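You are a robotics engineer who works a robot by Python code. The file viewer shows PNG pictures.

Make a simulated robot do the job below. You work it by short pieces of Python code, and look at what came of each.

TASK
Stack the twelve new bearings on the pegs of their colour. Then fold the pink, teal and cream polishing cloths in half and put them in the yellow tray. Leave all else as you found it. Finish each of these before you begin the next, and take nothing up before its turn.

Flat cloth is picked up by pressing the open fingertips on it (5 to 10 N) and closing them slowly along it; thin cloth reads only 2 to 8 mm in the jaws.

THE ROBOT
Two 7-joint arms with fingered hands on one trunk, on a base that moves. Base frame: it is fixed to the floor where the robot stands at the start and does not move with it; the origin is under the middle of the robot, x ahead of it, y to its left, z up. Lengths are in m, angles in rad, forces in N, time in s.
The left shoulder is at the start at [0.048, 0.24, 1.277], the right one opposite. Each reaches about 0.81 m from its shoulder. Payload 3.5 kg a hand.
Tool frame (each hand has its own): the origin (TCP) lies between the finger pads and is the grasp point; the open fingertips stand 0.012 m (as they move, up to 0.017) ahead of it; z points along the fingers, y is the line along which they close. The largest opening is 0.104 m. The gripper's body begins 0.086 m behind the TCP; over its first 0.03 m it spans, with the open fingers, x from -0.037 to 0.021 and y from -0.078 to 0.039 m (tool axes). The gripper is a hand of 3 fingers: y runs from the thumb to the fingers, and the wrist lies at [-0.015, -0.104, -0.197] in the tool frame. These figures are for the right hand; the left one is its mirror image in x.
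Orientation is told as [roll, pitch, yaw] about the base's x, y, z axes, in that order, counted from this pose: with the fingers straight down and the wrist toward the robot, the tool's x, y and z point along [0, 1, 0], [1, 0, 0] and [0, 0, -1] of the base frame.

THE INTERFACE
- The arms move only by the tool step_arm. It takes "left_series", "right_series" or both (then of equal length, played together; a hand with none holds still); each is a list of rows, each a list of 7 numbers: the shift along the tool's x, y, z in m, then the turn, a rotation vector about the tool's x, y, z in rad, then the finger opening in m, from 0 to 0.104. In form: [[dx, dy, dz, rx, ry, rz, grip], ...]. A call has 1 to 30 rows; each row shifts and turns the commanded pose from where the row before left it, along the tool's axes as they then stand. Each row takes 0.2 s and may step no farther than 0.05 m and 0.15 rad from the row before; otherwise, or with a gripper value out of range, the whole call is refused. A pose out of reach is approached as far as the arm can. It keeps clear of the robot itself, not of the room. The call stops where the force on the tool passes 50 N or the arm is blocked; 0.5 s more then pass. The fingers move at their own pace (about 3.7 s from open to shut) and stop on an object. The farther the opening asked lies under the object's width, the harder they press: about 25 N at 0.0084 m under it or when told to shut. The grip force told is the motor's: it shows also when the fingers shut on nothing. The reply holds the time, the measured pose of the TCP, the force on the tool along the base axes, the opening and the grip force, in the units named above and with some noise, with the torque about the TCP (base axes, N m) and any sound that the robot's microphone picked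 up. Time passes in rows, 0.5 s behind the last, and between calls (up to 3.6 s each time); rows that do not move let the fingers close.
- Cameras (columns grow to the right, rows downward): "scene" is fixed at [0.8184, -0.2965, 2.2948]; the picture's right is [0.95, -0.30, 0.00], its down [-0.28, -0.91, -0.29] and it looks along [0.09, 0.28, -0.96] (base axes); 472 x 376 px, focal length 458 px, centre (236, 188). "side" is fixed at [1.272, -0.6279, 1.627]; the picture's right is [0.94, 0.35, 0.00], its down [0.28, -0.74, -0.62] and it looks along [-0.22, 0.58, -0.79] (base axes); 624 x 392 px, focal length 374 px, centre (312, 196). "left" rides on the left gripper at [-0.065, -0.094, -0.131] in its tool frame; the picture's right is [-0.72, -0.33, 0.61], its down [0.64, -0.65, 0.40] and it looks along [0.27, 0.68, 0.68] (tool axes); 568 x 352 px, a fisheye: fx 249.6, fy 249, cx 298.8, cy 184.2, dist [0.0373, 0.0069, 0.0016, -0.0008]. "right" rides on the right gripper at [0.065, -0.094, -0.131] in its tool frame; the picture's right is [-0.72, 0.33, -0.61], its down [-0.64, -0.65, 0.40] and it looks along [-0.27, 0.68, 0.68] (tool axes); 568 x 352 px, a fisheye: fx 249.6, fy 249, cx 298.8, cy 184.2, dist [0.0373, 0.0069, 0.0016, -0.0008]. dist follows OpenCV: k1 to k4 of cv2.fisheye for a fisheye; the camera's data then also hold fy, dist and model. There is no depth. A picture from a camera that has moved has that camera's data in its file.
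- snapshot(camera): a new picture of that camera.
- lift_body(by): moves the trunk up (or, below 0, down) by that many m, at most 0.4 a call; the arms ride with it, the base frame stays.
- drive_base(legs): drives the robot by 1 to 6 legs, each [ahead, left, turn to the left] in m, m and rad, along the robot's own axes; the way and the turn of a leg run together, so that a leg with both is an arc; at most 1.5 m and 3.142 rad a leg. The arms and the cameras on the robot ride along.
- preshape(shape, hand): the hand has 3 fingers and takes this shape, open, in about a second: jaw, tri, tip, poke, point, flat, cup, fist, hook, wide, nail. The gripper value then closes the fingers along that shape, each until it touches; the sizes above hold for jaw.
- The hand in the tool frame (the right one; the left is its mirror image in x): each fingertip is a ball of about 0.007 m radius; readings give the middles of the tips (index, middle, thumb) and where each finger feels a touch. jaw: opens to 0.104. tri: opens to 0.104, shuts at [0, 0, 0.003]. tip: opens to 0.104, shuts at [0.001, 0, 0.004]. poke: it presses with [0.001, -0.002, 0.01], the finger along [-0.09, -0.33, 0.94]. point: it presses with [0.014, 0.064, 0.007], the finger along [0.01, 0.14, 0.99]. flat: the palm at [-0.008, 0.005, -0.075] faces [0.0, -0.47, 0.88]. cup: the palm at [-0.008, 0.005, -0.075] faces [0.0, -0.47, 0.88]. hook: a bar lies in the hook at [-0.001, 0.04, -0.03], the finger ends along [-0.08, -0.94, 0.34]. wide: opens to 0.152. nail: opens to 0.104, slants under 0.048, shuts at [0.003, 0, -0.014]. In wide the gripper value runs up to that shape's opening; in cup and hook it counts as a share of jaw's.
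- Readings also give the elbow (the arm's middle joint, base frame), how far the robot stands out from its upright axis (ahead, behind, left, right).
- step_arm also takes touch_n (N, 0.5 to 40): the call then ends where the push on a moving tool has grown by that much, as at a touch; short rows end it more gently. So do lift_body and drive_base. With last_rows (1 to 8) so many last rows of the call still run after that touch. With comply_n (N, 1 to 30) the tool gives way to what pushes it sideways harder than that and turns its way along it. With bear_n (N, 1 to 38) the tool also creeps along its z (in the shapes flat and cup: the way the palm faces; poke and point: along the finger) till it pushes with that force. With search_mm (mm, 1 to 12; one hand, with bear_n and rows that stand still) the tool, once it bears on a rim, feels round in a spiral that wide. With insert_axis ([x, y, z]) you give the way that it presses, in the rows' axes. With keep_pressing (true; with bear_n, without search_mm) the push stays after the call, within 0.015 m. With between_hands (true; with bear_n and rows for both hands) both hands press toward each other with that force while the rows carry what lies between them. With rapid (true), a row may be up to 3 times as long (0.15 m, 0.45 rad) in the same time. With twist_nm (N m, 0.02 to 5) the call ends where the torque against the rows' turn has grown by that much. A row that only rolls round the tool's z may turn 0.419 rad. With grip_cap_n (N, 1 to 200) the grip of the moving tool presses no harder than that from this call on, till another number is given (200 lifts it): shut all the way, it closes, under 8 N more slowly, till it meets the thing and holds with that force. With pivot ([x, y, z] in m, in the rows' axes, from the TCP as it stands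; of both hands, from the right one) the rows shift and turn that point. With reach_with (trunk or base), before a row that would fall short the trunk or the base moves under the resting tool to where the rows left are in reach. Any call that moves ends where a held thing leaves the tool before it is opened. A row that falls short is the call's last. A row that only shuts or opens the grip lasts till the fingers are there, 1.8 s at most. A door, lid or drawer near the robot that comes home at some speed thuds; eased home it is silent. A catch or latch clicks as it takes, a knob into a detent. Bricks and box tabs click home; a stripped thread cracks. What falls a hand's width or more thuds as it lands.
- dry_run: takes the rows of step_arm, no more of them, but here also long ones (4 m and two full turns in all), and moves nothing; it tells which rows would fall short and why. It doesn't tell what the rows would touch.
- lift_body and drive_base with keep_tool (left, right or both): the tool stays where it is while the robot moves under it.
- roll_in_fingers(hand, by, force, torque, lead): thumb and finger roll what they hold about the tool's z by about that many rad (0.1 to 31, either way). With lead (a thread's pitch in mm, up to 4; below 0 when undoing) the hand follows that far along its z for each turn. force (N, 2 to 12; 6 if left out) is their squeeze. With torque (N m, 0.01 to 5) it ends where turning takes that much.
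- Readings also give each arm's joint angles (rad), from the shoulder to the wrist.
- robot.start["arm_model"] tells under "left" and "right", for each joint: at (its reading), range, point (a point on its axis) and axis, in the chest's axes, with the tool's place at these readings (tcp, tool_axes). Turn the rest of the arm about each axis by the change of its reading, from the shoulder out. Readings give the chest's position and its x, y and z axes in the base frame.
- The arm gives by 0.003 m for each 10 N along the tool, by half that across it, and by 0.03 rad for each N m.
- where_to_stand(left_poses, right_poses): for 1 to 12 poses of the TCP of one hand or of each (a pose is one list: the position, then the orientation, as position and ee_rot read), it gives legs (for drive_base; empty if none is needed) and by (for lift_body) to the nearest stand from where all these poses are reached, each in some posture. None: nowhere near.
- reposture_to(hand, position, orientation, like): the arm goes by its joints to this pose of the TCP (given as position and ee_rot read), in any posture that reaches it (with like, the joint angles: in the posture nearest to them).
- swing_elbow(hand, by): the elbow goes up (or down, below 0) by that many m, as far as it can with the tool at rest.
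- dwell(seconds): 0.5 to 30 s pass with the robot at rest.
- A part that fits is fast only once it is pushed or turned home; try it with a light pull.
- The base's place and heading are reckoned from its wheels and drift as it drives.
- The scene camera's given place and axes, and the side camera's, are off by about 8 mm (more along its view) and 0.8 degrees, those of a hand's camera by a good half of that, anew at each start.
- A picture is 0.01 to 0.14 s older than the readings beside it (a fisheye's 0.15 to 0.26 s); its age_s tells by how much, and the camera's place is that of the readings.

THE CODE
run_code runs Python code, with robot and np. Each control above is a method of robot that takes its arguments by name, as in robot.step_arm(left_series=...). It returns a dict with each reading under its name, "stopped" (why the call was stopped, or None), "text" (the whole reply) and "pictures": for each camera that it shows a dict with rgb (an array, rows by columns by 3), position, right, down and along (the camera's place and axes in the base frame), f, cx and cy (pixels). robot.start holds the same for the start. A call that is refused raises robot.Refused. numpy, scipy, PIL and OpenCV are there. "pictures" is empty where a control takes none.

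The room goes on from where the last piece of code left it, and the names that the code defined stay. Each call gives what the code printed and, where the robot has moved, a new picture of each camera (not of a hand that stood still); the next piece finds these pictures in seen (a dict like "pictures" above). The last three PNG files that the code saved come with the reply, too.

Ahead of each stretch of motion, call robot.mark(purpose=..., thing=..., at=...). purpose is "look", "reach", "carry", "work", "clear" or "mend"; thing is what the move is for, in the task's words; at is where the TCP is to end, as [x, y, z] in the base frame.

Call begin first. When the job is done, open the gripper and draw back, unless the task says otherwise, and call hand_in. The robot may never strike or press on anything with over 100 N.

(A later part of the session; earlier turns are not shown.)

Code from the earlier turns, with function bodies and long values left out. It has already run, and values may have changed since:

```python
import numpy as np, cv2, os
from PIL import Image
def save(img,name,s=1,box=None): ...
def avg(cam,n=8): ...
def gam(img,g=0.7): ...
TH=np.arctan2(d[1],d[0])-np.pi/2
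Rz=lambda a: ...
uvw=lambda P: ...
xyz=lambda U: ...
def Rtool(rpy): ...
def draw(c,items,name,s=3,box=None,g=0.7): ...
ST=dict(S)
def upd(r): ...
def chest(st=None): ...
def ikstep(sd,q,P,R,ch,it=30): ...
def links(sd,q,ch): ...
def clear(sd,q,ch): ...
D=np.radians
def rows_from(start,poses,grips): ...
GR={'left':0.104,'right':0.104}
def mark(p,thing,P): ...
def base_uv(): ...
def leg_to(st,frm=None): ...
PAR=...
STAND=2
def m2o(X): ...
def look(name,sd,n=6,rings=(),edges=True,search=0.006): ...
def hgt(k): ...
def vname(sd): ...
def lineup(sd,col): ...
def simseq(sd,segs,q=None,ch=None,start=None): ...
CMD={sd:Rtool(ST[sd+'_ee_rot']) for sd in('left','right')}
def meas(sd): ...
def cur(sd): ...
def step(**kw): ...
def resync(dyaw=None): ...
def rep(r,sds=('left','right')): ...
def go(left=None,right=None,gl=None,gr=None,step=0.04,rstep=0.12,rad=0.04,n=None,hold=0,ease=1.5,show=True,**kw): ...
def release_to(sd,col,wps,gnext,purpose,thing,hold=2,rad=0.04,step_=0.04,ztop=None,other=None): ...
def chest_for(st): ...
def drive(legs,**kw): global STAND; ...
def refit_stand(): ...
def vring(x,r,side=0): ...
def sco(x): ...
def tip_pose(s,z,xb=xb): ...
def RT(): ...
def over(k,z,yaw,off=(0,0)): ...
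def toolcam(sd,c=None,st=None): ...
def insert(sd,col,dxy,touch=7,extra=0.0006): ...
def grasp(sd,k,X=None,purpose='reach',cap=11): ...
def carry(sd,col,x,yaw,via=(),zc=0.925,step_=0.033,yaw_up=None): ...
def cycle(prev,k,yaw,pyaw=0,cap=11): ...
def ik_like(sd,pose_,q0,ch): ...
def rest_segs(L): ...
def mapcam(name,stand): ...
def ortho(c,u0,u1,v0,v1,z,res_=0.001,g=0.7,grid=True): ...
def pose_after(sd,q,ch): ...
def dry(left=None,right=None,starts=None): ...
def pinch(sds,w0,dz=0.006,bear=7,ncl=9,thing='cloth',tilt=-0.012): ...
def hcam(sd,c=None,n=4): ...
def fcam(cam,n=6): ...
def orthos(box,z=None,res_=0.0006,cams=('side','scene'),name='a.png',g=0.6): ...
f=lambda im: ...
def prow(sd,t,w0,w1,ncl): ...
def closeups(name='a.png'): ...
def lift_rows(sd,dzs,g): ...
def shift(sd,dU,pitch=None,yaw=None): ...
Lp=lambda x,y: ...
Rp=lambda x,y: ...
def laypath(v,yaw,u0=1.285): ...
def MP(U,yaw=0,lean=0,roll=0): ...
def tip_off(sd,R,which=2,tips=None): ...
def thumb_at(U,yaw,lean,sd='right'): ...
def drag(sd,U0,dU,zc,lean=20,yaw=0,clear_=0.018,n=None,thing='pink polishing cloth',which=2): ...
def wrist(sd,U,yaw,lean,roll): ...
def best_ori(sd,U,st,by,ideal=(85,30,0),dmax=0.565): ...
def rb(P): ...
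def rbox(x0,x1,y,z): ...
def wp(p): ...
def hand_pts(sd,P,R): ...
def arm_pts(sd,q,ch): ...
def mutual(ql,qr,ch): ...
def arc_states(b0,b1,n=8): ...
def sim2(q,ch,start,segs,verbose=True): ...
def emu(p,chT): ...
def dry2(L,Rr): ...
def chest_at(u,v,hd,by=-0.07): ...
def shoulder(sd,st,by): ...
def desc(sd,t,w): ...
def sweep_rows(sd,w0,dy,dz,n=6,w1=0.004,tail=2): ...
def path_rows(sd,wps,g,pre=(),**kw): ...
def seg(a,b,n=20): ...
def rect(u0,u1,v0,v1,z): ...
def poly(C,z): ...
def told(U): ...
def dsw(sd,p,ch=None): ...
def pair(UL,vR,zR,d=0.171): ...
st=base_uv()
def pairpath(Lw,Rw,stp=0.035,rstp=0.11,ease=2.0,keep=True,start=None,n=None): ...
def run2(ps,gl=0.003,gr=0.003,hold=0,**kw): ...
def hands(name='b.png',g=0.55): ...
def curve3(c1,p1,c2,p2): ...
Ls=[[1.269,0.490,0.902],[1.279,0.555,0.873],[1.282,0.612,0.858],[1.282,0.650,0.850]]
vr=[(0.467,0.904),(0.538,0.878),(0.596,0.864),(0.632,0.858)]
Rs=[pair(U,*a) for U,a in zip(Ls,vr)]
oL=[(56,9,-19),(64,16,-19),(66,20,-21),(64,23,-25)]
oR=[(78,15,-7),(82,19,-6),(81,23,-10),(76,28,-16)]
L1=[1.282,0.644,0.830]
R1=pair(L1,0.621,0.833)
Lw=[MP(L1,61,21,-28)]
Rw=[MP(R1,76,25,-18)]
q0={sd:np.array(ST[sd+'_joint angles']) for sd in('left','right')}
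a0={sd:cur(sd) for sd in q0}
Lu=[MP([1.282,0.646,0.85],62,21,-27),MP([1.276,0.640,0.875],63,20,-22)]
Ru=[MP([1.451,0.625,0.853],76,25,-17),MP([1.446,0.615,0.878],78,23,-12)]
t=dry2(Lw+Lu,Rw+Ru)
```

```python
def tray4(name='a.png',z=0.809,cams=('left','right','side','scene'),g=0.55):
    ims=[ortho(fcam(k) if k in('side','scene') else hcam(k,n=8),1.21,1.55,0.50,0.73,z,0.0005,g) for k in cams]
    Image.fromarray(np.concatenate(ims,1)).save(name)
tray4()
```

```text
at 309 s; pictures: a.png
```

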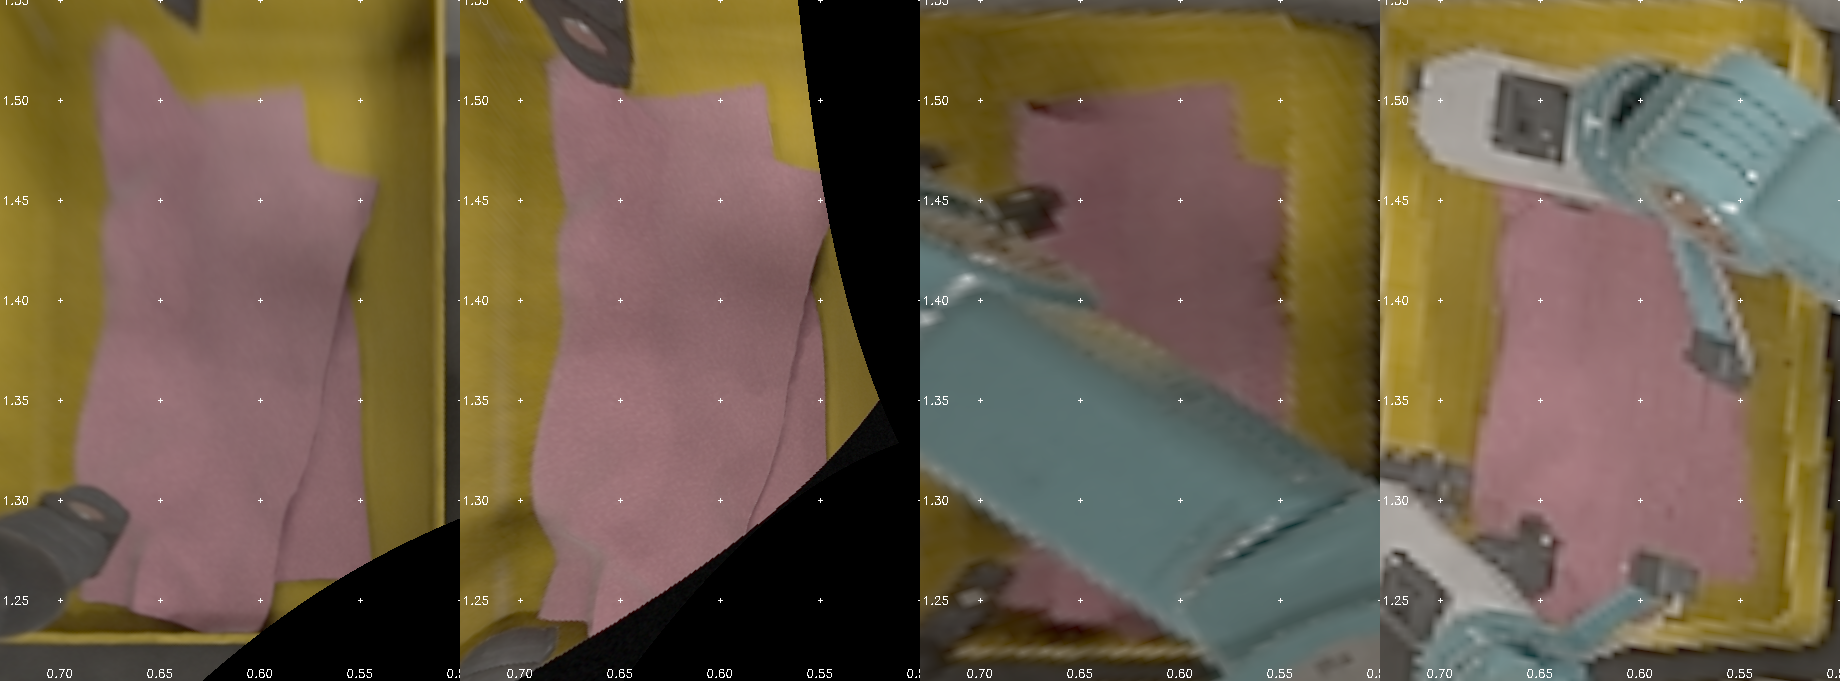

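```python
def BP(x,y,z,yaw=0,lean=0,roll=0,b=None):
    b=base_uv() if b is None else np.array(b); d=Rz(b[2])[:2,:2]@np.array([x,y])
    return xyz([b[0]+d[0],b[1]+d[1],z]),Rz(TH+b[2]+D(yaw))@Rtool([D(roll),-D(lean),0])
q0={sd:np.array(ST[sd+'_joint angles']) for sd in('left','right')}; a0={sd:cur(sd) for sd in q0}
Lw=[MP([1.276,0.635,0.885],52,16,-18),MP([1.28,0.63,0.89],38,10,-12)]
Rw=[MP([1.40,0.54,0.935],75,20,-6),BP(0.45,-0.23,0.95,8,8)]
print(np.round(uvw(Rw[-1][0]),3))
q1,a1=sim2(q0,chest(),a0,[{'left':Lw,'right':Rw}]); print(dry2(Lw,Rw))
b2=(0.757,0.188,D(3)); q=dict(q1)
for b in arc_states(base_uv(),b2,12):
    ch=chest_at(*b); q['left'],e=ikstep('left',q['left'],*a1['left'],ch)
    print(round(np.degrees(b[2])),round(e,4),clear('left',q['left'],ch),np.round(uvw(links('left',q['left'],ch)[1]),2),np.round(q['left'],2),round(mutual(q['left'],q['right'],ch),3))
a2={sd:pose_after(sd,q[sd],ch) for sd in q}
sim2(q,ch,a2,[{'left':[MP([1.36,0.62,0.85],11,0)],'right':[a2['right']]},{'left':[MP([1.36,0.62,0.80],11,0)],'right':[a2['right']]},{'left':[MP([1.381,0.611,0.80],33,0)],'right':[a2['right']]}]);
```

```text
[1.223 0.396 0.95 ]
  l [1.27 0.63 0.89] err 0.0001 dq 0.14 {'cab': 0.041, 'fan': 0.077, 'wall': 0.226} elb [0.86 0.55 1.12] [ 1.41 -0.2  -1.58  0.64  0.84 -0.63  0.99]
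  r [1.223 0.396 0.95 ] err 0.0001 dq 0.27  elb [1.23 0.02 1.03] [ 0.5   0.89 -0.48  2.38  0.53 -1.44  0.77]
   n 10 mutual 0.057
['every row is in reach']
47 0.0001 {'cab': 0.077, 'fan': 0.076, 'wall': 0.227, 'tab': 0.104} [0.86 0.58 1.12] [ 1.41 -0.04 -1.6   0.83  0.75 -0.69  1.14] 0.127
43 0.0001 {'cab': 0.077, 'fan': 0.056, 'wall': 0.227, 'tab': 0.104} [0.86 0.61 1.12] [ 1.41  0.1  -1.61  0.99  0.68 -0.75  1.25] 0.163
39 0.0001 {'cab': 0.078, 'fan': 0.043, 'wall': 0.226, 'tab': 0.104} [0.86 0.63 1.12] [ 1.41  0.22 -1.6   1.12  0.63 -0.79  1.33] 0.198
35 0.0001 {'cab': 0.079, 'fan': 0.034, 'wall': 0.226, 'tab': 0.104} [0.86 0.65 1.12] [ 1.41  0.35 -1.6   1.24  0.59 -0.84  1.4 ] 0.234
31 0.0 {'cab': 0.081, 'fan': 0.029, 'wall': 0.213, 'tab': 0.104} [0.87 0.66 1.12] [ 1.4   0.47 -1.59  1.35  0.56 -0.87  1.45] 0.269
27 0.0 {'cab': 0.083, 'fan': 0.027, 'wall': 0.2, 'tab': 0.104} [0.87 0.67 1.12] [ 1.39  0.58 -1.59  1.45  0.53 -0.91  1.5 ] 0.304
23 0.0 {'cab': 0.087, 'fan': 0.027, 'wall': 0.189, 'tab': 0.104} [0.87 0.69 1.13] [ 1.37  0.7  -1.58  1.54  0.51 -0.93  1.55] 0.339
19 0.0 {'cab': 0.092, 'fan': 0.026, 'wall': 0.179, 'tab': 0.104} [0.88 0.7  1.13] [ 1.36  0.81 -1.57  1.62  0.49 -0.95  1.59] 0.37
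15 0.0 {'cab': 0.097, 'fan': 0.026, 'wall': 0.172, 'tab': 0.104} [0.88 0.7  1.13] [ 1.34  0.93 -1.57  1.7   0.46 -0.96  1.63] 0.396
11 0.0 {'cab': 0.105, 'fan': 0.027, 'wall': 0.165, 'tab': 0.104} [0.89 0.71 1.14] [ 1.32  1.04 -1.56  1.77  0.45 -0.97  1.68] 0.423
7 0.0 {'cab': 0.114, 'fan': 0.03, 'wall': 0.161, 'tab': 0.104} [0.89 0.71 1.15] [ 1.3   1.16 -1.56  1.83  0.43 -0.97  1.72] 0.448
3 0.0 {'cab': 0.124, 'fan': 0.034, 'wall': 0.159, 'tab': 0.104} [0.9  0.72 1.16] [ 1.27  1.27 -1.56  1.89  0.41 -0.96  1.77] 0.474
  l [1.35 0.62 0.85] err 0.0002 dq 0.24 {'cab': 0.125, 'fan': 0.038, 'wall': 0.134} elb [0.99 0.67 1.15] [ 1.43  0.94 -1.69  1.29  1.03 -0.68  0.81]
  r [ 1.218 -0.018  0.952] err 0.0000 dq 0.00  elb [ 0.94 -0.27  1.03] [ 0.5   0.89 -0.48  2.38  0.53 -1.44  0.77]
   n 6 mutual 0.476
  l [1.35 0.62 0.8 ] err 0.0002 dq 0.08 {'cab': 0.138, 'fan': 0.116, 'wall': 0.134} elb [1.   0.65 1.13] [ 1.34  0.87 -1.71  1.16  0.99 -0.57  0.83]
  r [ 1.218 -0.018  0.952] err 0.0000 dq 0.00  elb [ 0.94 -0.27  1.03] [ 0.5   0.89 -0.48  2.38  0.53 -1.44  0.77]
   n 3 mutual 0.507
  l [1.371 0.611 0.8  ] err 0.0001 dq 0.15 {'cab': 0.138, 'fan': 0.128, 'wall': 0.12} elb [1.03 0.62 1.11] [ 1.32  0.72 -1.66  1.07  0.79 -0.84  1.29]
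  r [ 1.218 -0.018  0.952] err 0.0000 dq 0.00  elb [ 0.94 -0.27  1.03] [ 0.5   0.89 -0.48  2.38  0.53 -1.44  0.77]
   n 5 mutual 0.493
at 309 s; pictures: scene, side
```

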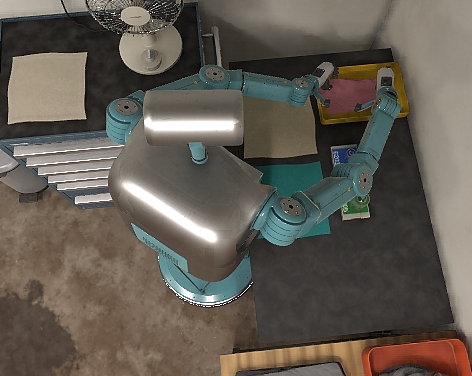

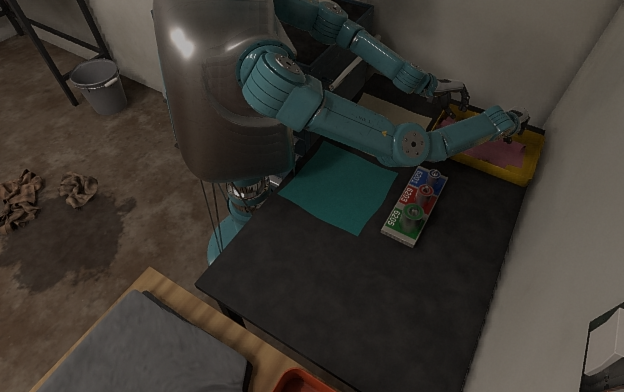

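```python
for Lw in ([MP([1.30,0.56,0.91],52,8,-12)],[MP([1.31,0.55,0.92],48,8,-10)]):
    print(round(float(dsw('left',Lw[0])),3))
    q1,a1=sim2(q0,chest(),a0,[{'left':Lw,'right':Rw}]); print(dry2(Lw*2,Rw))
    q=dict(q1); out=[]
    for b in arc_states(base_uv(),b2,12):
        ch=chest_at(*b); q['left'],e=ikstep('left',q['left'],*a1['left'],ch); c=clear('left',q['left'],ch); out.append((c['cab'],c['fan']))
    print(out,np.round(uvw(links('left',q['left'],ch)[1]),2))
    a2={sd:pose_after(sd,q[sd],ch) for sd in q}
    sim2(q,ch,a2,[{'left':[MP([1.36,0.62,0.85],11,0)],'right':[a2['right']]}]);
```

```text
0.573
  l [1.291 0.56  0.91 ] err 0.0136 dq 0.06 {'cab': 0.041, 'fan': 0.088, 'wall': 0.216} elb [0.89 0.5  1.13] [ 1.39 -0.4  -1.5   0.57  0.57 -0.93  1.35]
  r [1.223 0.396 0.95 ] err 0.0001 dq 0.27  elb [1.23 0.02 1.03] [ 0.5   0.89 -0.48  2.38  0.53 -1.44  0.77]
   n 10 mutual -0.001
['every row is in reach']
[(0.088, 0.139), (0.086, 0.121), (0.086, 0.109), (0.088, 0.101), (0.09, 0.093), (0.094, 0.088), (0.098, 0.086), (0.103, 0.086), (0.11, 0.087), (0.117, 0.089), (0.125, 0.093), (0.133, 0.097)] [0.97 0.68 1.13]
  l [1.35 0.62 0.85] err 0.0002 dq 0.24 {'cab': 0.133, 'fan': 0.091, 'wall': 0.134} elb [0.99 0.67 1.14] [ 1.36  0.94 -1.57  1.29  1.   -0.72  0.77]
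  r [ 1.218 -0.018  0.952] err 0.0000 dq 0.00  elb [ 0.94 -0.27  1.03] [ 0.5   0.89 -0.48  2.38  0.53 -1.44  0.77]
   n 8 mutual 0.403
0.579
  l [1.301 0.55  0.92 ] err 0.0630 dq 0.08 {'cab': 0.041, 'fan': 0.088, 'wall': 0.213} elb [0.89 0.5  1.14] [ 1.43 -0.4  -1.52  0.48  0.65 -0.9   1.24]
  r [1.223 0.396 0.95 ] err 0.0001 dq 0.27  elb [1.23 0.02 1.03] [ 0.5   0.89 -0.48  2.38  0.53 -1.44  0.77]
   n 10 mutual -0.009
['left hand would fall short: row 1, 2 (row 1: joint 2 at its end (1 is at the shoulder); short by 0.015 m and 0.052 rad; the last pose is in reach with the trunk moved by -0.15 m; with reach_with the robot looks for a place from which the rows are in reach)']
[(0.103, 0.154), (0.102, 0.132), (0.103, 0.118), (0.105, 0.107), (0.108, 0.099), (0.112, 0.094), (0.115, 0.092), (0.119, 0.092), (0.125, 0.093), (0.13, 0.096), (0.136, 0.1), (0.142, 0.104)] [0.98 0.68 1.14]
  l [1.35 0.62 0.85] err 0.0001 dq 0.22 {'cab': 0.142, 'fan': 0.096, 'wall': 0.134} elb [0.99 0.67 1.14] [ 1.39  0.94 -1.63  1.29  1.01 -0.7   0.79]
  r [ 1.218 -0.018  0.952] err 0.0000 dq 0.00  elb [ 0.94 -0.27  1.03] [ 0.5   0.89 -0.48  2.38  0.53 -1.44  0.77]
   n 8 mutual 0.400
at 309 s; pictures: scene, side
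```

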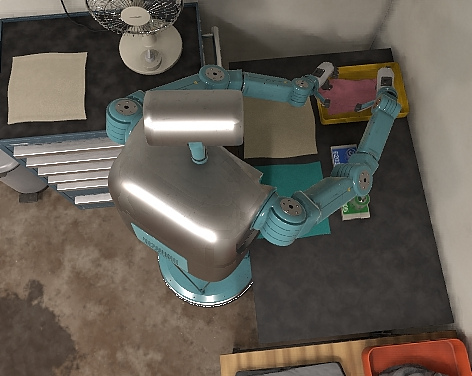

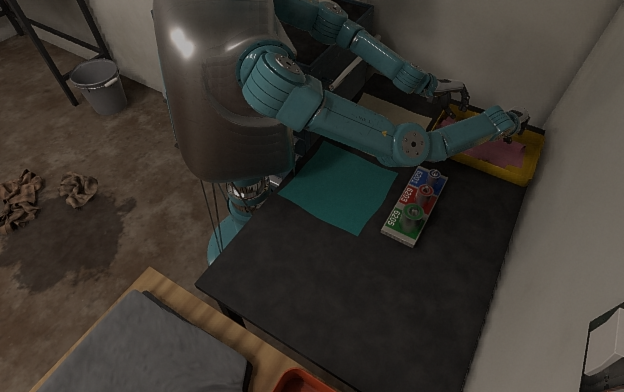

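```python
Lw=[MP([1.283,0.625,0.888],58,15,-18),MP([1.294,0.588,0.90],52,9,-14)]
Rw=[MP([1.405,0.53,0.94],73,20,-6),BP(0.46,-0.28,0.95,6,8)]
q1,a1=sim2(q0,chest(),a0,[{'left':Lw,'right':Rw}]); t=dry2(Lw,Rw); print(t)
q=dict(q1); out=[]
for b in arc_states(base_uv(),b2,12):
    ch=chest_at(*b); q['left'],e=ikstep('left',q['left'],*a1['left'],ch); c=clear('left',q['left'],ch); out.append((c['cab'],c['fan']))
print(out)
if 'every row' in t[0] and np.min(out)>0.055:
    mark('clear','pink polishing cloth',Rw[-1][0])
    ps=pairpath(Lw,Rw,stp=0.042,rstp=0.13,ease=2,keep=False); print(len(ps['left']))
    r=run2(ps,gl=0.022,gr=0.058)
    if r['stopped'] is None:
        mark('mend','pink polishing cloth',cur('left')[0])
        r=drive([leg_to(b2)],keep_tool='left'); CMD['left']=meas('left')[1]; rep(r)
```

```text
l [1.285 0.588 0.9  ] err 0.0001 dq 0.06 {'cab': 0.041, 'fan': 0.087, 'wall': 0.221} elb [0.88 0.52 1.12] [ 1.38 -0.33 -1.51  0.63  0.56 -0.87  1.37]
  r [1.269 0.372 0.95 ] err 0.0002 dq 0.27  elb [ 1.23 -0.02  1.06] [ 0.41  1.04 -0.37  2.32  0.63 -1.29  0.75]
   n 10 mutual 0.050
['every row is in reach']
[(0.077, 0.115), (0.075, 0.1), (0.075, 0.089), (0.075, 0.081), (0.077, 0.076), (0.081, 0.07), (0.085, 0.068), (0.09, 0.067), (0.096, 0.067), (0.104, 0.069), (0.113, 0.072), (0.123, 0.076)]
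10
t 311.3 stopped: None {}
  left uvz [1.2848 0.5872 0.9002] rpy [-14.2  -9.   52.4] F [0.4, -0.1, -0.9] w 0.0213 gf 0.1 elb [0.88 0.52 1.12] q [ 1.37 -0.34 -1.49  0.62  0.54 -0.87  1.37]
  right uvz [1.2686 0.3724 0.9506] rpy [ 0.1 -7.9 57.1] F [0.8, -0.1, 0.7] w 0.0585 gf 0.1 elb [ 1.24 -0.02  1.06] q [ 0.44  1.07 -0.41  2.32  0.64 -1.28  0.77]
base [0.7565 0.1865] 3.089651745127335
t 318.4 stopped: None {}
  left uvz [1.2856 0.587  0.9008] rpy [-14.   -9.1  51.6] F [-0.1, -0.4, -0.3] w 0.0213 gf 0.1 elb [0.94 0.69 1.13] q [ 1.23  1.1  -1.44  1.92  0.41 -1.33  1.96]
  right uvz [ 1.2305 -0.0684  0.95  ] rpy [ 0.1 -7.8  8.9] F [0.2, -1.0, 0.7] w 0.0585 gf 0.2 elb [ 0.92 -0.31  1.07] q [ 0.45  1.08 -0.42  2.32  0.64 -1.27  0.78]
at 318 s; pictures: scene, right, left, side
```

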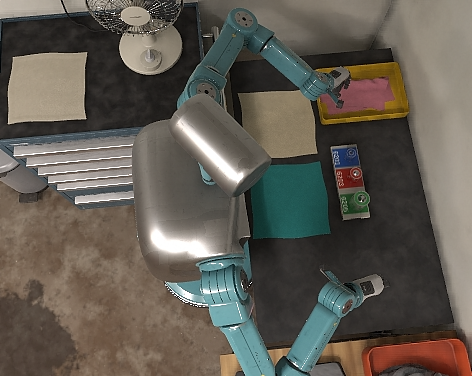

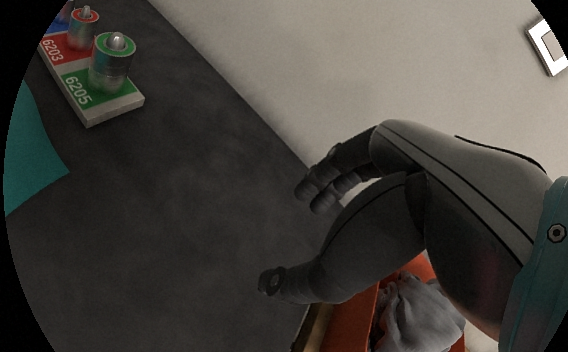

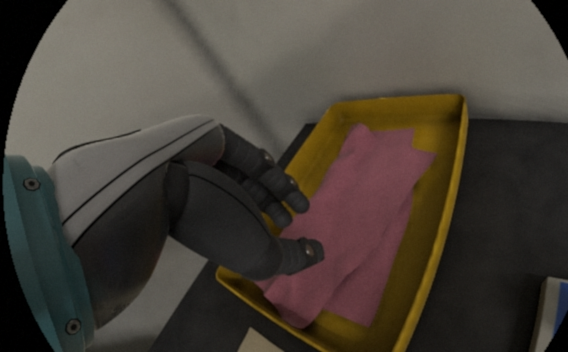

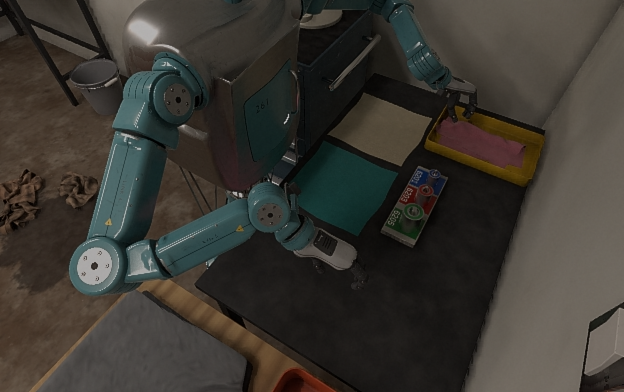

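```python
print(PAR['s_%d'%STAND])
look(vname('right'),'right'); refit_stand(); print(PAR['s_%d'%STAND])
tray4(cams=('left','side','scene'))
items=[(rect(1.228,1.535,0.513,0.715,0.838),(0,255,0)),(rect(1.245,1.337,0.159,0.42,0.818),(0,255,255))]
draw(hcam('left',n=8),items,'b.png',s=4,box=(200,80,568,352),g=0.5)
```

```text
[ 0.0081 -0.001  -0.0037]
 edges 17
 stand [ 0.0094 -0.0011 -0.0028]
[ 0.0094 -0.0011 -0.0028]
at 318 s; pictures: a.png, b.png
```

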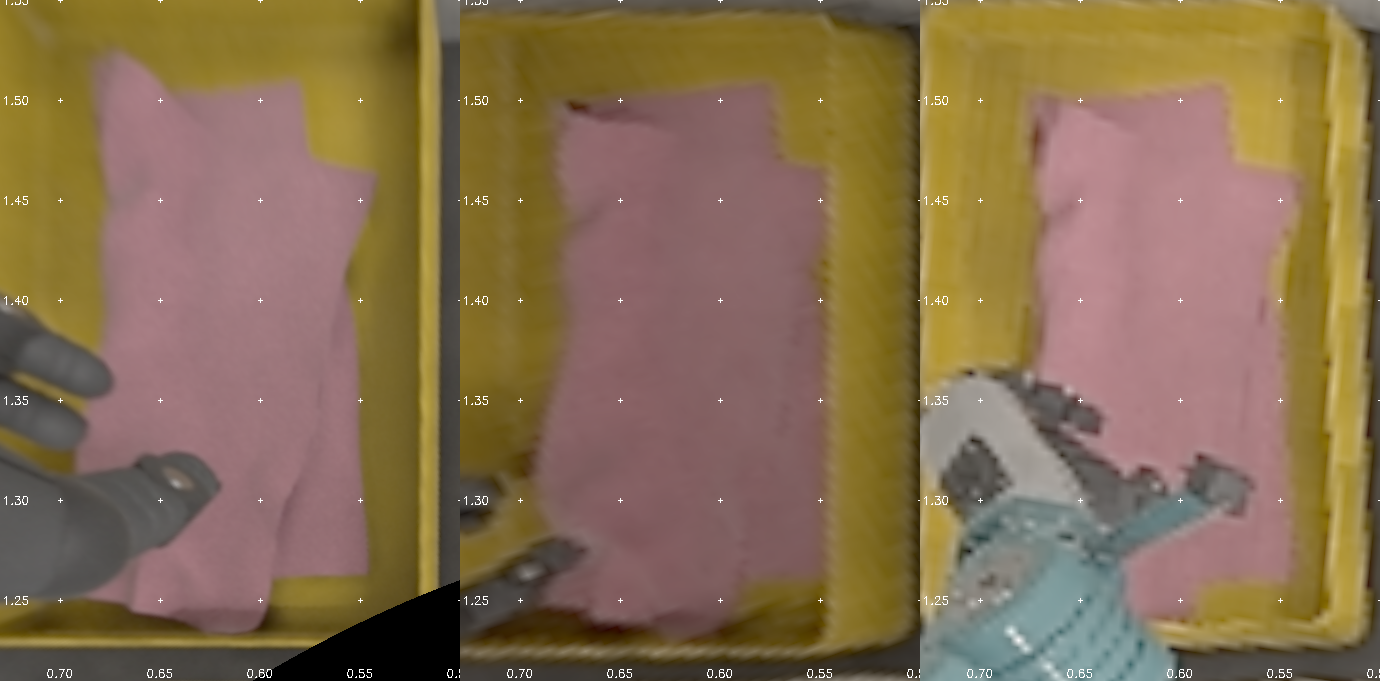

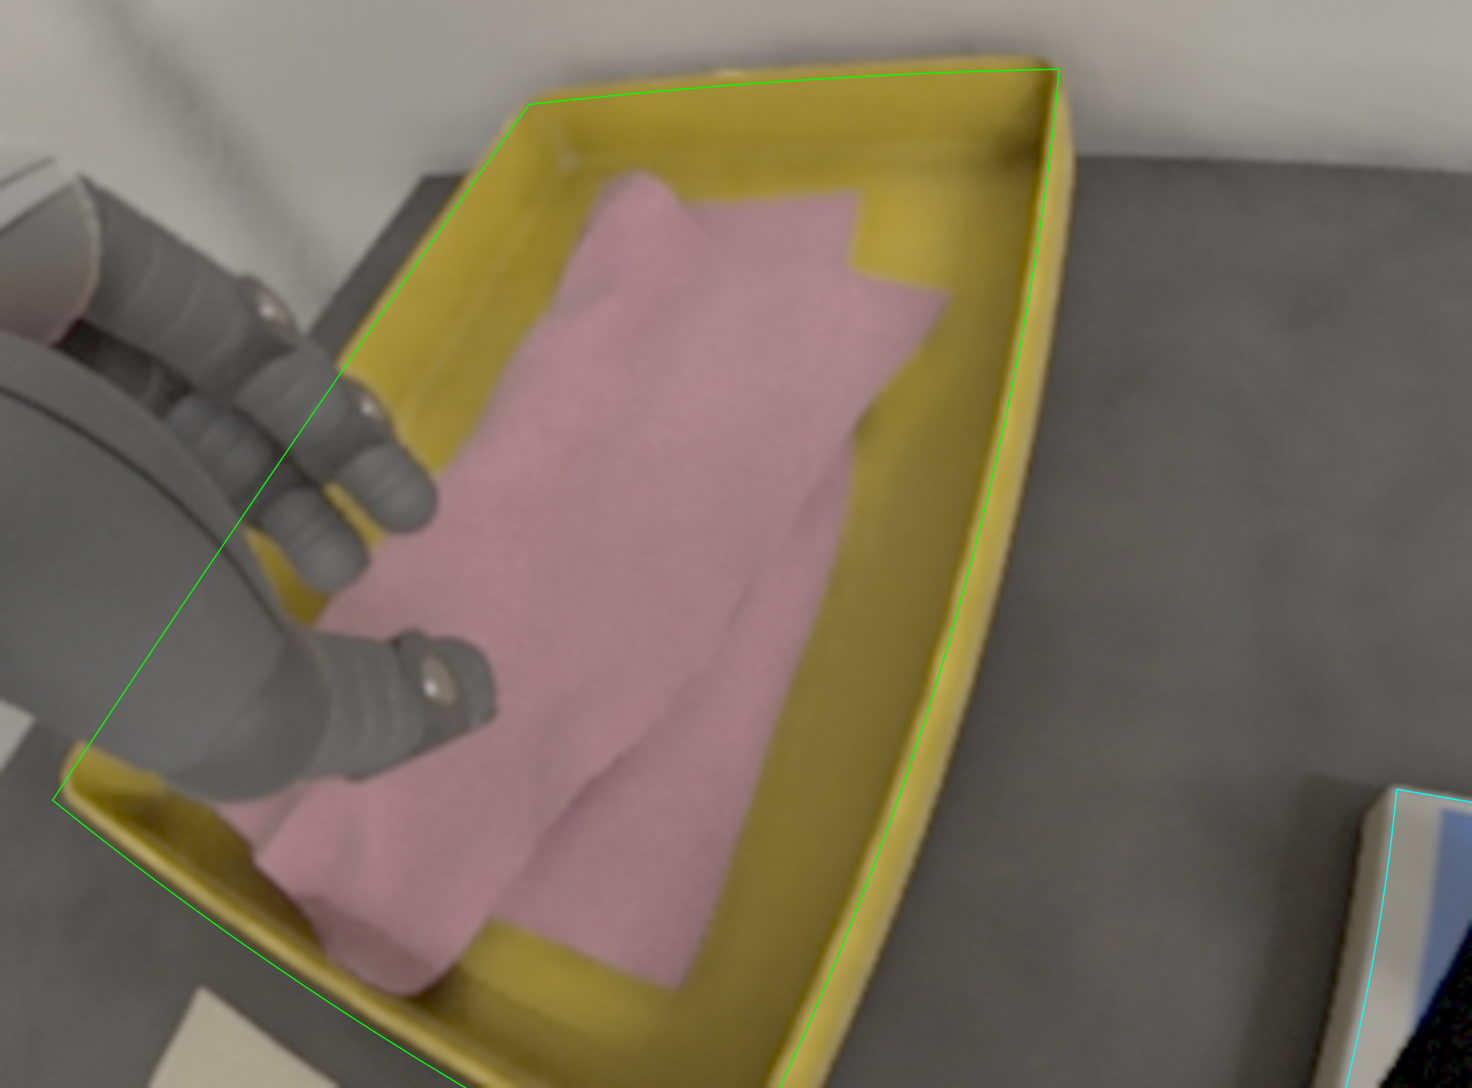

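```python
mark('mend','pink polishing cloth',MP([1.36,0.62,0.81])[0])
r=upd(robot.preshape(shape='wide',hand='left')); rep(r,['left']); print(r['left_fingertips']); GR['left']=r['left_grip_width']
```

```text
t 319.3 stopped: None {}
  left uvz [1.2854 0.587  0.9008] rpy [-14.   -9.1  51.6] F [-0.3, -0.3, -0.3] w 0.1471 gf 0.0 elb [0.94 0.69 1.13] q [ 1.23  1.1  -1.44  1.92  0.41 -1.33  1.96]
[[-0.0058, 0.0804, -0.0136], [0.0122, 0.0797, -0.0095], [0.0004, -0.0833, -0.0132]]
at 319 s; pictures: scene, left, side
```

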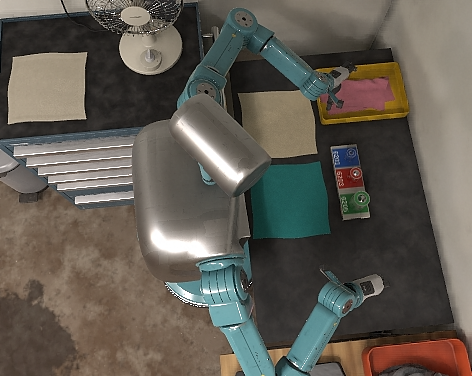

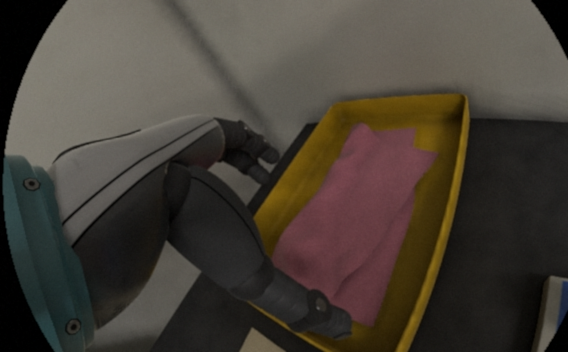

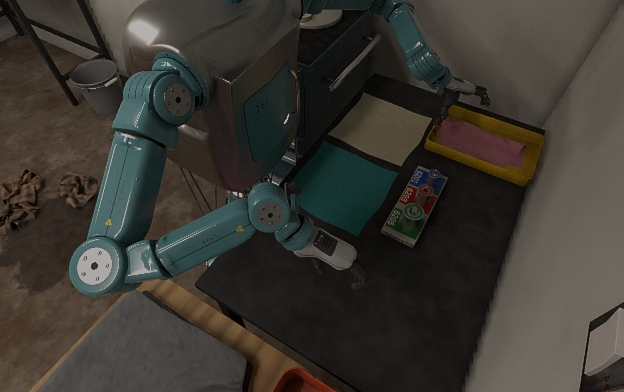

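```python
T0=MP([1.3607,0.6149,0.814],6.8,1.0)
Lw=[MP([1.355,0.612,0.862],11,2,-1),T0]
q0={sd:np.array(ST[sd+'_joint angles']) for sd in('left','right')}; a0={sd:cur(sd) for sd in q0}
Pv=m2o(xyz([1.394,0.672,0.0]))
def about(p,Pv,ang): 
    R=Rz(D(ang)); return Pv+R@(p[0]-Pv),R@p[1]
sim2(q0,chest(),a0,[{'left':Lw,'right':[a0['right']]},{'left':[about(T0,Pv,21)],'right':[a0['right']]}])
if dry(left=Lw+[about(T0,Pv,21)]):
    mark('mend','pink polishing cloth',T0[0])
    r=go(left=Lw,gl=0.150,step=0.03,rstep=0.13,rad=0.025)
    if r['stopped'] is None:
        r=step(left_series=[[0,0,0,0,0,0,0.150]]*5,bear_n=3); rep(r,['left']); print(r['left_torque'] if 'left_torque' in r else [k for k in r if 'orq' in k])
        save(gam(avg('left',6)['rgb'],0.5),'b.png',s=2)
```

```text
l [1.35  0.615 0.814] err 0.0001 dq 0.21 {'cab': 0.123, 'fan': 0.076, 'wall': 0.133} elb [0.99 0.66 1.12] [ 1.31  0.92 -1.62  1.23  1.   -0.59  0.72]
  r [ 1.23  -0.068  0.95 ] err 0.0000 dq 0.00  elb [ 0.92 -0.31  1.07] [ 0.45  1.08 -0.42  2.32  0.64 -1.27  0.78]
   n 9 mutual 0.473
  l [1.373 0.607 0.814] err 0.0001 dq 0.15 {'cab': 0.134, 'fan': 0.121, 'wall': 0.116} elb [1.02 0.63 1.11] [ 1.3   0.78 -1.56  1.15  0.75 -0.84  1.2 ]
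  r [ 1.23  -0.068  0.95 ] err 0.0000 dq 0.00  elb [ 0.92 -0.31  1.07] [ 0.45  1.08 -0.42  2.32  0.64 -1.27  0.78]
   n 5 mutual 0.535
dry: ['every row is in reach']
t 321.6 stopped: None {}
  left uvz [1.3504 0.6145 0.8139] rpy [ 0.  -1.3  6.9] F [0.3, 0.1, 0.2] w 0.1501 gf 0.1 elb [0.99 0.66 1.12] q [ 1.29  0.92 -1.6   1.23  0.98 -0.59  0.73]
t 323.0 stopped: None {'left_mean force': [0.45, 0.07, 0.37]}
  left uvz [1.3502 0.6153 0.8085] rpy [ 0.  -1.3  7. ] F [0.4, -0.4, 0.9] w 0.1501 gf 0.0 elb [0.99 0.66 1.12] q [ 1.28  0.91 -1.6   1.21  0.98 -0.58  0.73]
['left_wrist_torque', 'right_wrist_torque']
at 323 s; pictures: scene, left, side, b.png
```

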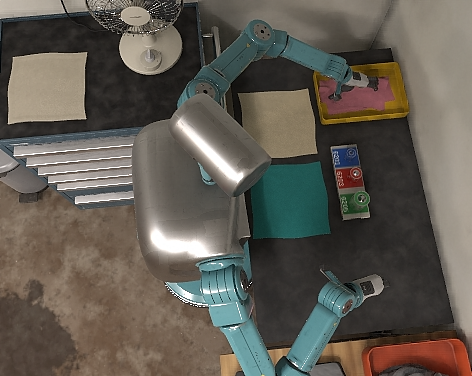

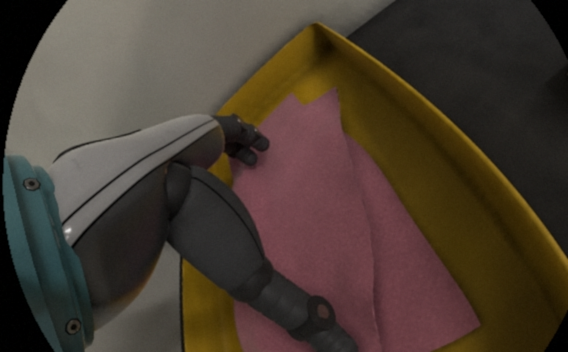

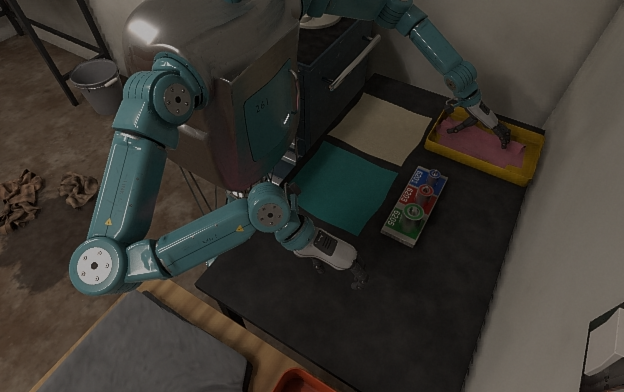

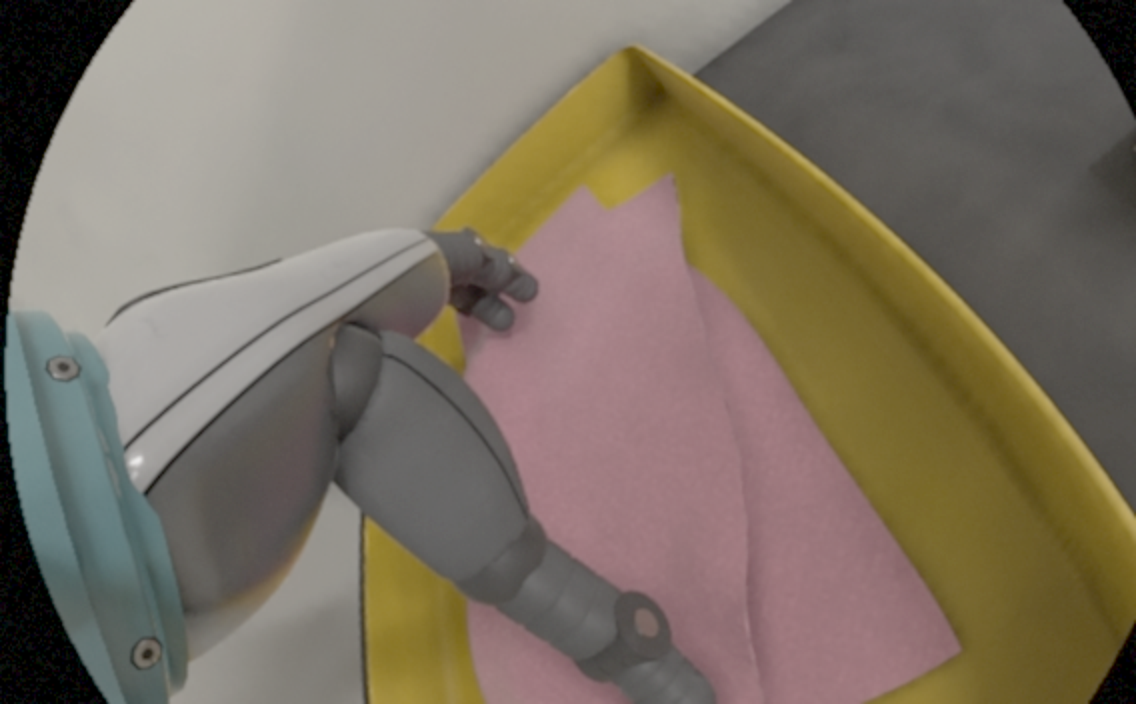

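```python
print(r['left_wrist_torque'],r['left_fingertips'])
r=step(left_series=[[0,0,0,0,0,0,0.150]]*6,bear_n=4); rep(r,['left']); print(r['left_wrist_torque'],r['left_fingertips'])
```

```text
[0.1, 0.12, 0.03] [[-0.0061, 0.0817, -0.0144], [0.0108, 0.0826, -0.0118], [-0.0001, -0.0838, -0.0145]]
t 324.5 stopped: None {'left_mean force': [0.37, 0.03, 0.87]}
  left uvz [1.3504 0.6148 0.8011] rpy [-0.1 -1.2  6.9] F [0.4, 0.5, 3.1] w 0.1501 gf 0.1 elb [0.99 0.66 1.12] q [ 1.27  0.89 -1.6   1.19  0.98 -0.56  0.72]
[0.01, 0.27, -0.03] [[-0.0061, 0.0817, -0.0144], [0.0108, 0.0826, -0.0118], [-0.0001, -0.0838, -0.0145]]
at 324 s; pictures: scene, left, side
```

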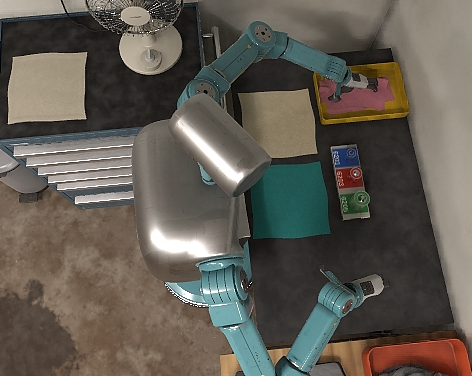

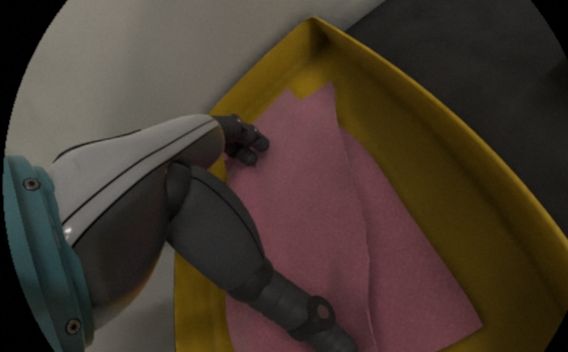

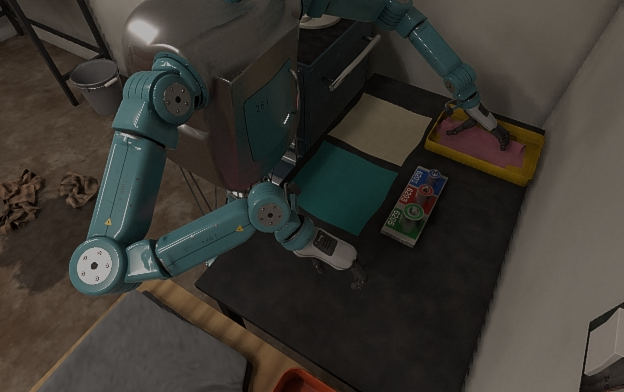

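```python
P,R=cur('left'); A0=(P,MP([0,0,0],6.9,0.3)[1])
ps=[A0]+[about(A0,Pv,a) for a in(1.5,4.5,8,11)]
mark('work','pink polishing cloth',ps[-1][0])
r=step(left_series=rows_from(cur('left'),ps+[ps[-1]],[0.150]*6),bear_n=4); rep(r,['left']); print(r['left_wrist_torque'])
tray4(cams=('left','side','scene'))
```

```text
t 326.2 stopped: None {}
  left uvz [1.3622 0.6096 0.7994] rpy [ 0.1 -0.2 17.6] F [-0.1, 0.1, 4.3] w 0.1501 gf 0.0 elb [1.01 0.64 1.11] q [ 1.26  0.82 -1.56  1.14  0.84 -0.7   0.97]
[0.02, 0.09, -0.07]
at 326 s; pictures: scene, left, side, a.png
```

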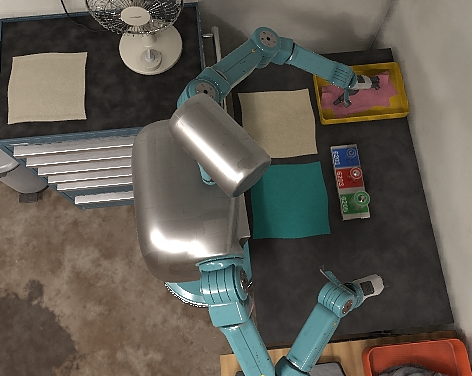

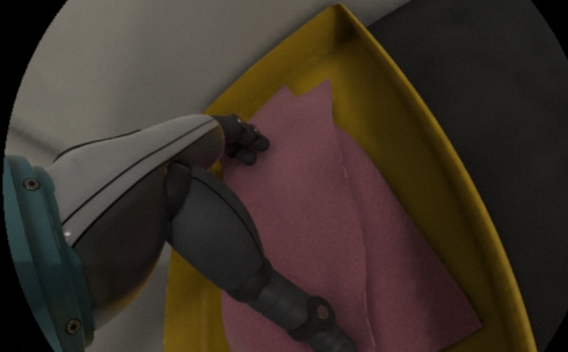

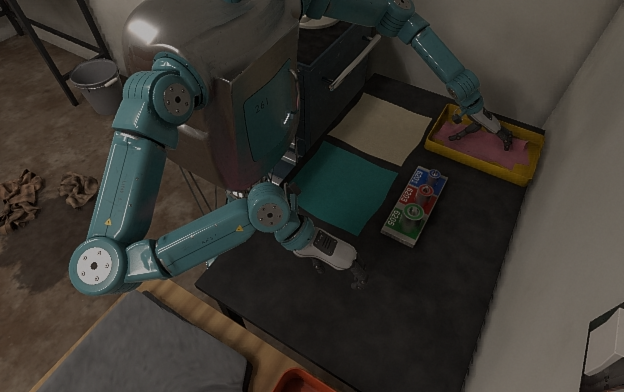

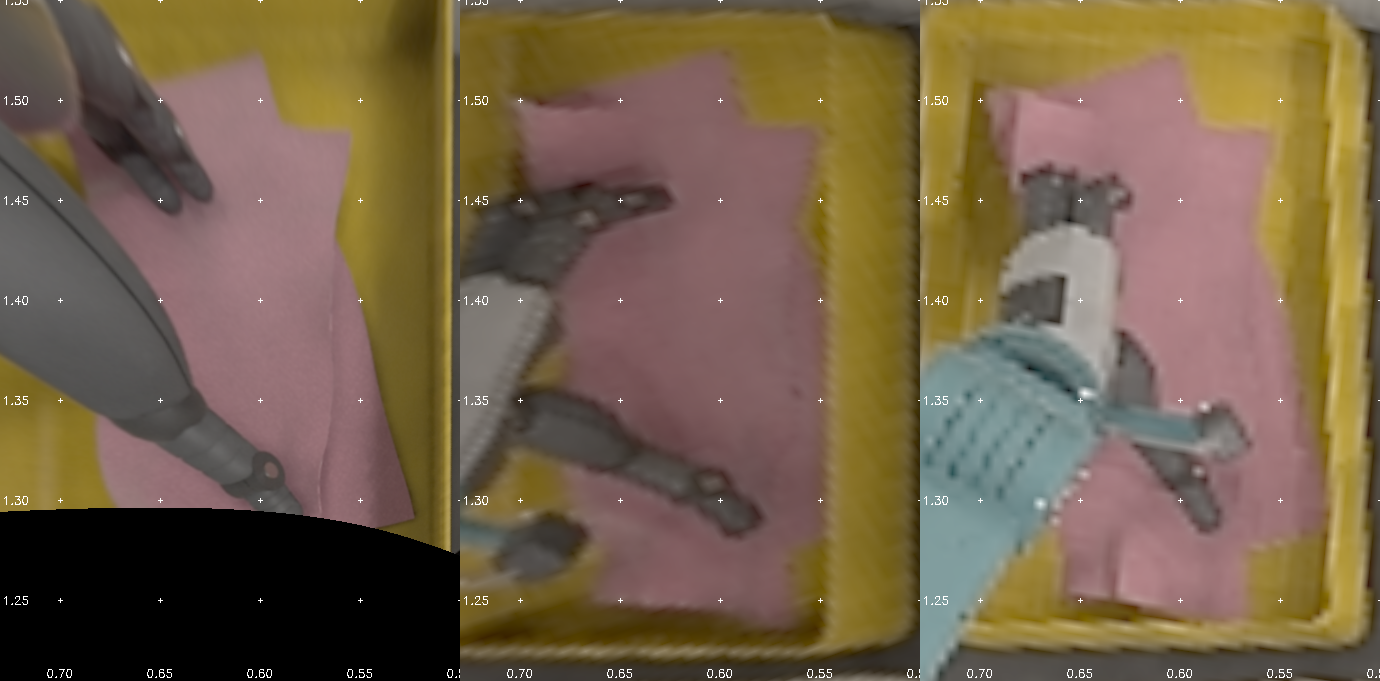

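```python
def tipP(U,yaw,lean,roll=0,which=2,sd='left'):
    R=MP([0,0,0],yaw,lean,roll)[1]; return m2o(xyz(U))-R@np.array(ST[sd+'_fingertips'][which]),R
P,R=cur('left')
Lw=[(P+[0,0,0.018],R),tipP([1.254,0.577,0.832],20,5),tipP([1.253,0.577,0.8135],20,5)]
mark('mend','pink polishing cloth',Lw[-1][0])
r=go(left=Lw,gl=0.150,step=0.016,rad=0.012)
r=step(left_series=[[0,0,0,0,0,0,0.150]]*4,bear_n=3.5); rep(r,['left']); print(r['left_wrist_torque'])
tray4(cams=('left','side','scene'))
```

```text
t 327.9 stopped: None {}
  left uvz [1.322  0.6055 0.8054] rpy [ 0.2 -4.8 19.9] F [0.4, 0.2, 1.5] w 0.1505 gf 0.0 elb [0.97 0.67 1.11] q [ 1.18  0.97 -1.52  1.46  0.54 -0.79  1.29]
t 328.9 stopped: None {'left_mean force': [0.03, -0.18, 2.34]}
  left uvz [1.3221 0.6051 0.8042] rpy [ 0.2 -4.6 19.9] F [0.5, -0.2, 4.8] w 0.1512 gf 0.0 elb [0.97 0.67 1.11] q [ 1.18  0.97 -1.52  1.46  0.54 -0.79  1.28]
[-0.01, 0.38, 0.04]
at 329 s; pictures: scene, left, side, a.png
```

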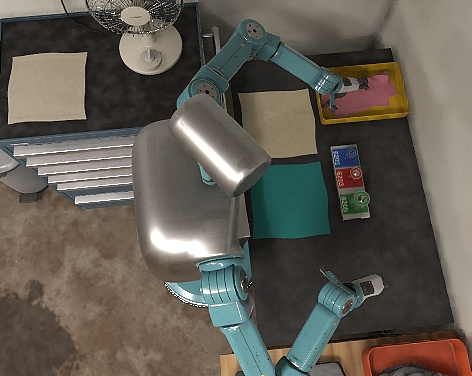

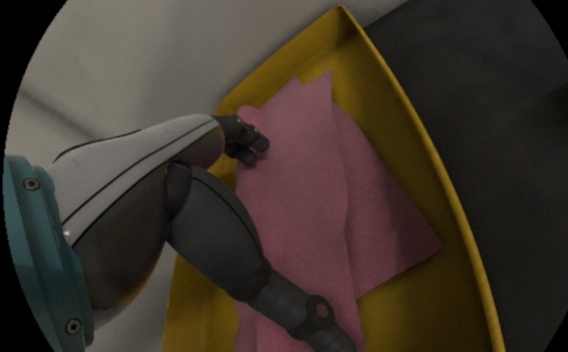

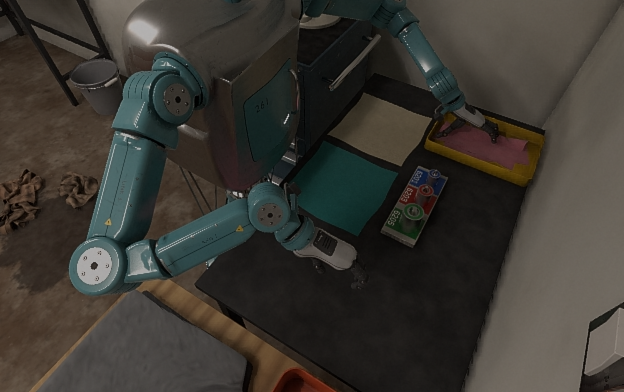

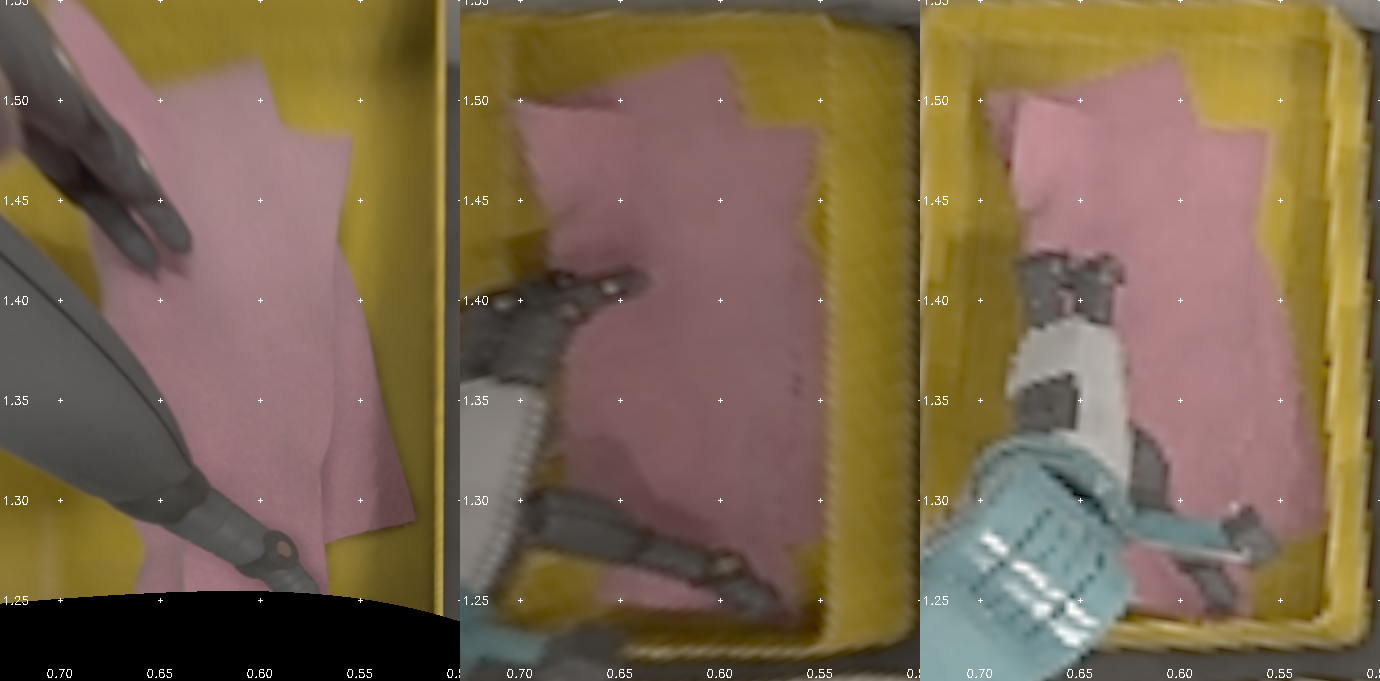

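```python
P,R=cur('left'); d=xyz([0.024,-0.041,0])
ps=[(P+d*a,R) for a in(0.1,0.32,0.56,0.8,0.95,1,1)]
mark('work','pink polishing cloth',ps[-1][0])
r=step(left_series=rows_from(cur('left'),ps,[0.150]*len(ps)),bear_n=3); rep(r,['left'])
tray4(cams=('left','side','scene'))
```

```text
t 330.8 stopped: None {}
  left uvz [1.346  0.5643 0.8048] rpy [ 0.2 -4.5 19.8] F [-0.2, 0.3, 3.4] w 0.1505 gf 0.1 elb [0.99 0.65 1.1 ] q [ 1.19  0.85 -1.5   1.4   0.53 -0.86  1.29]
at 331 s; pictures: scene, left, side, a.png
```

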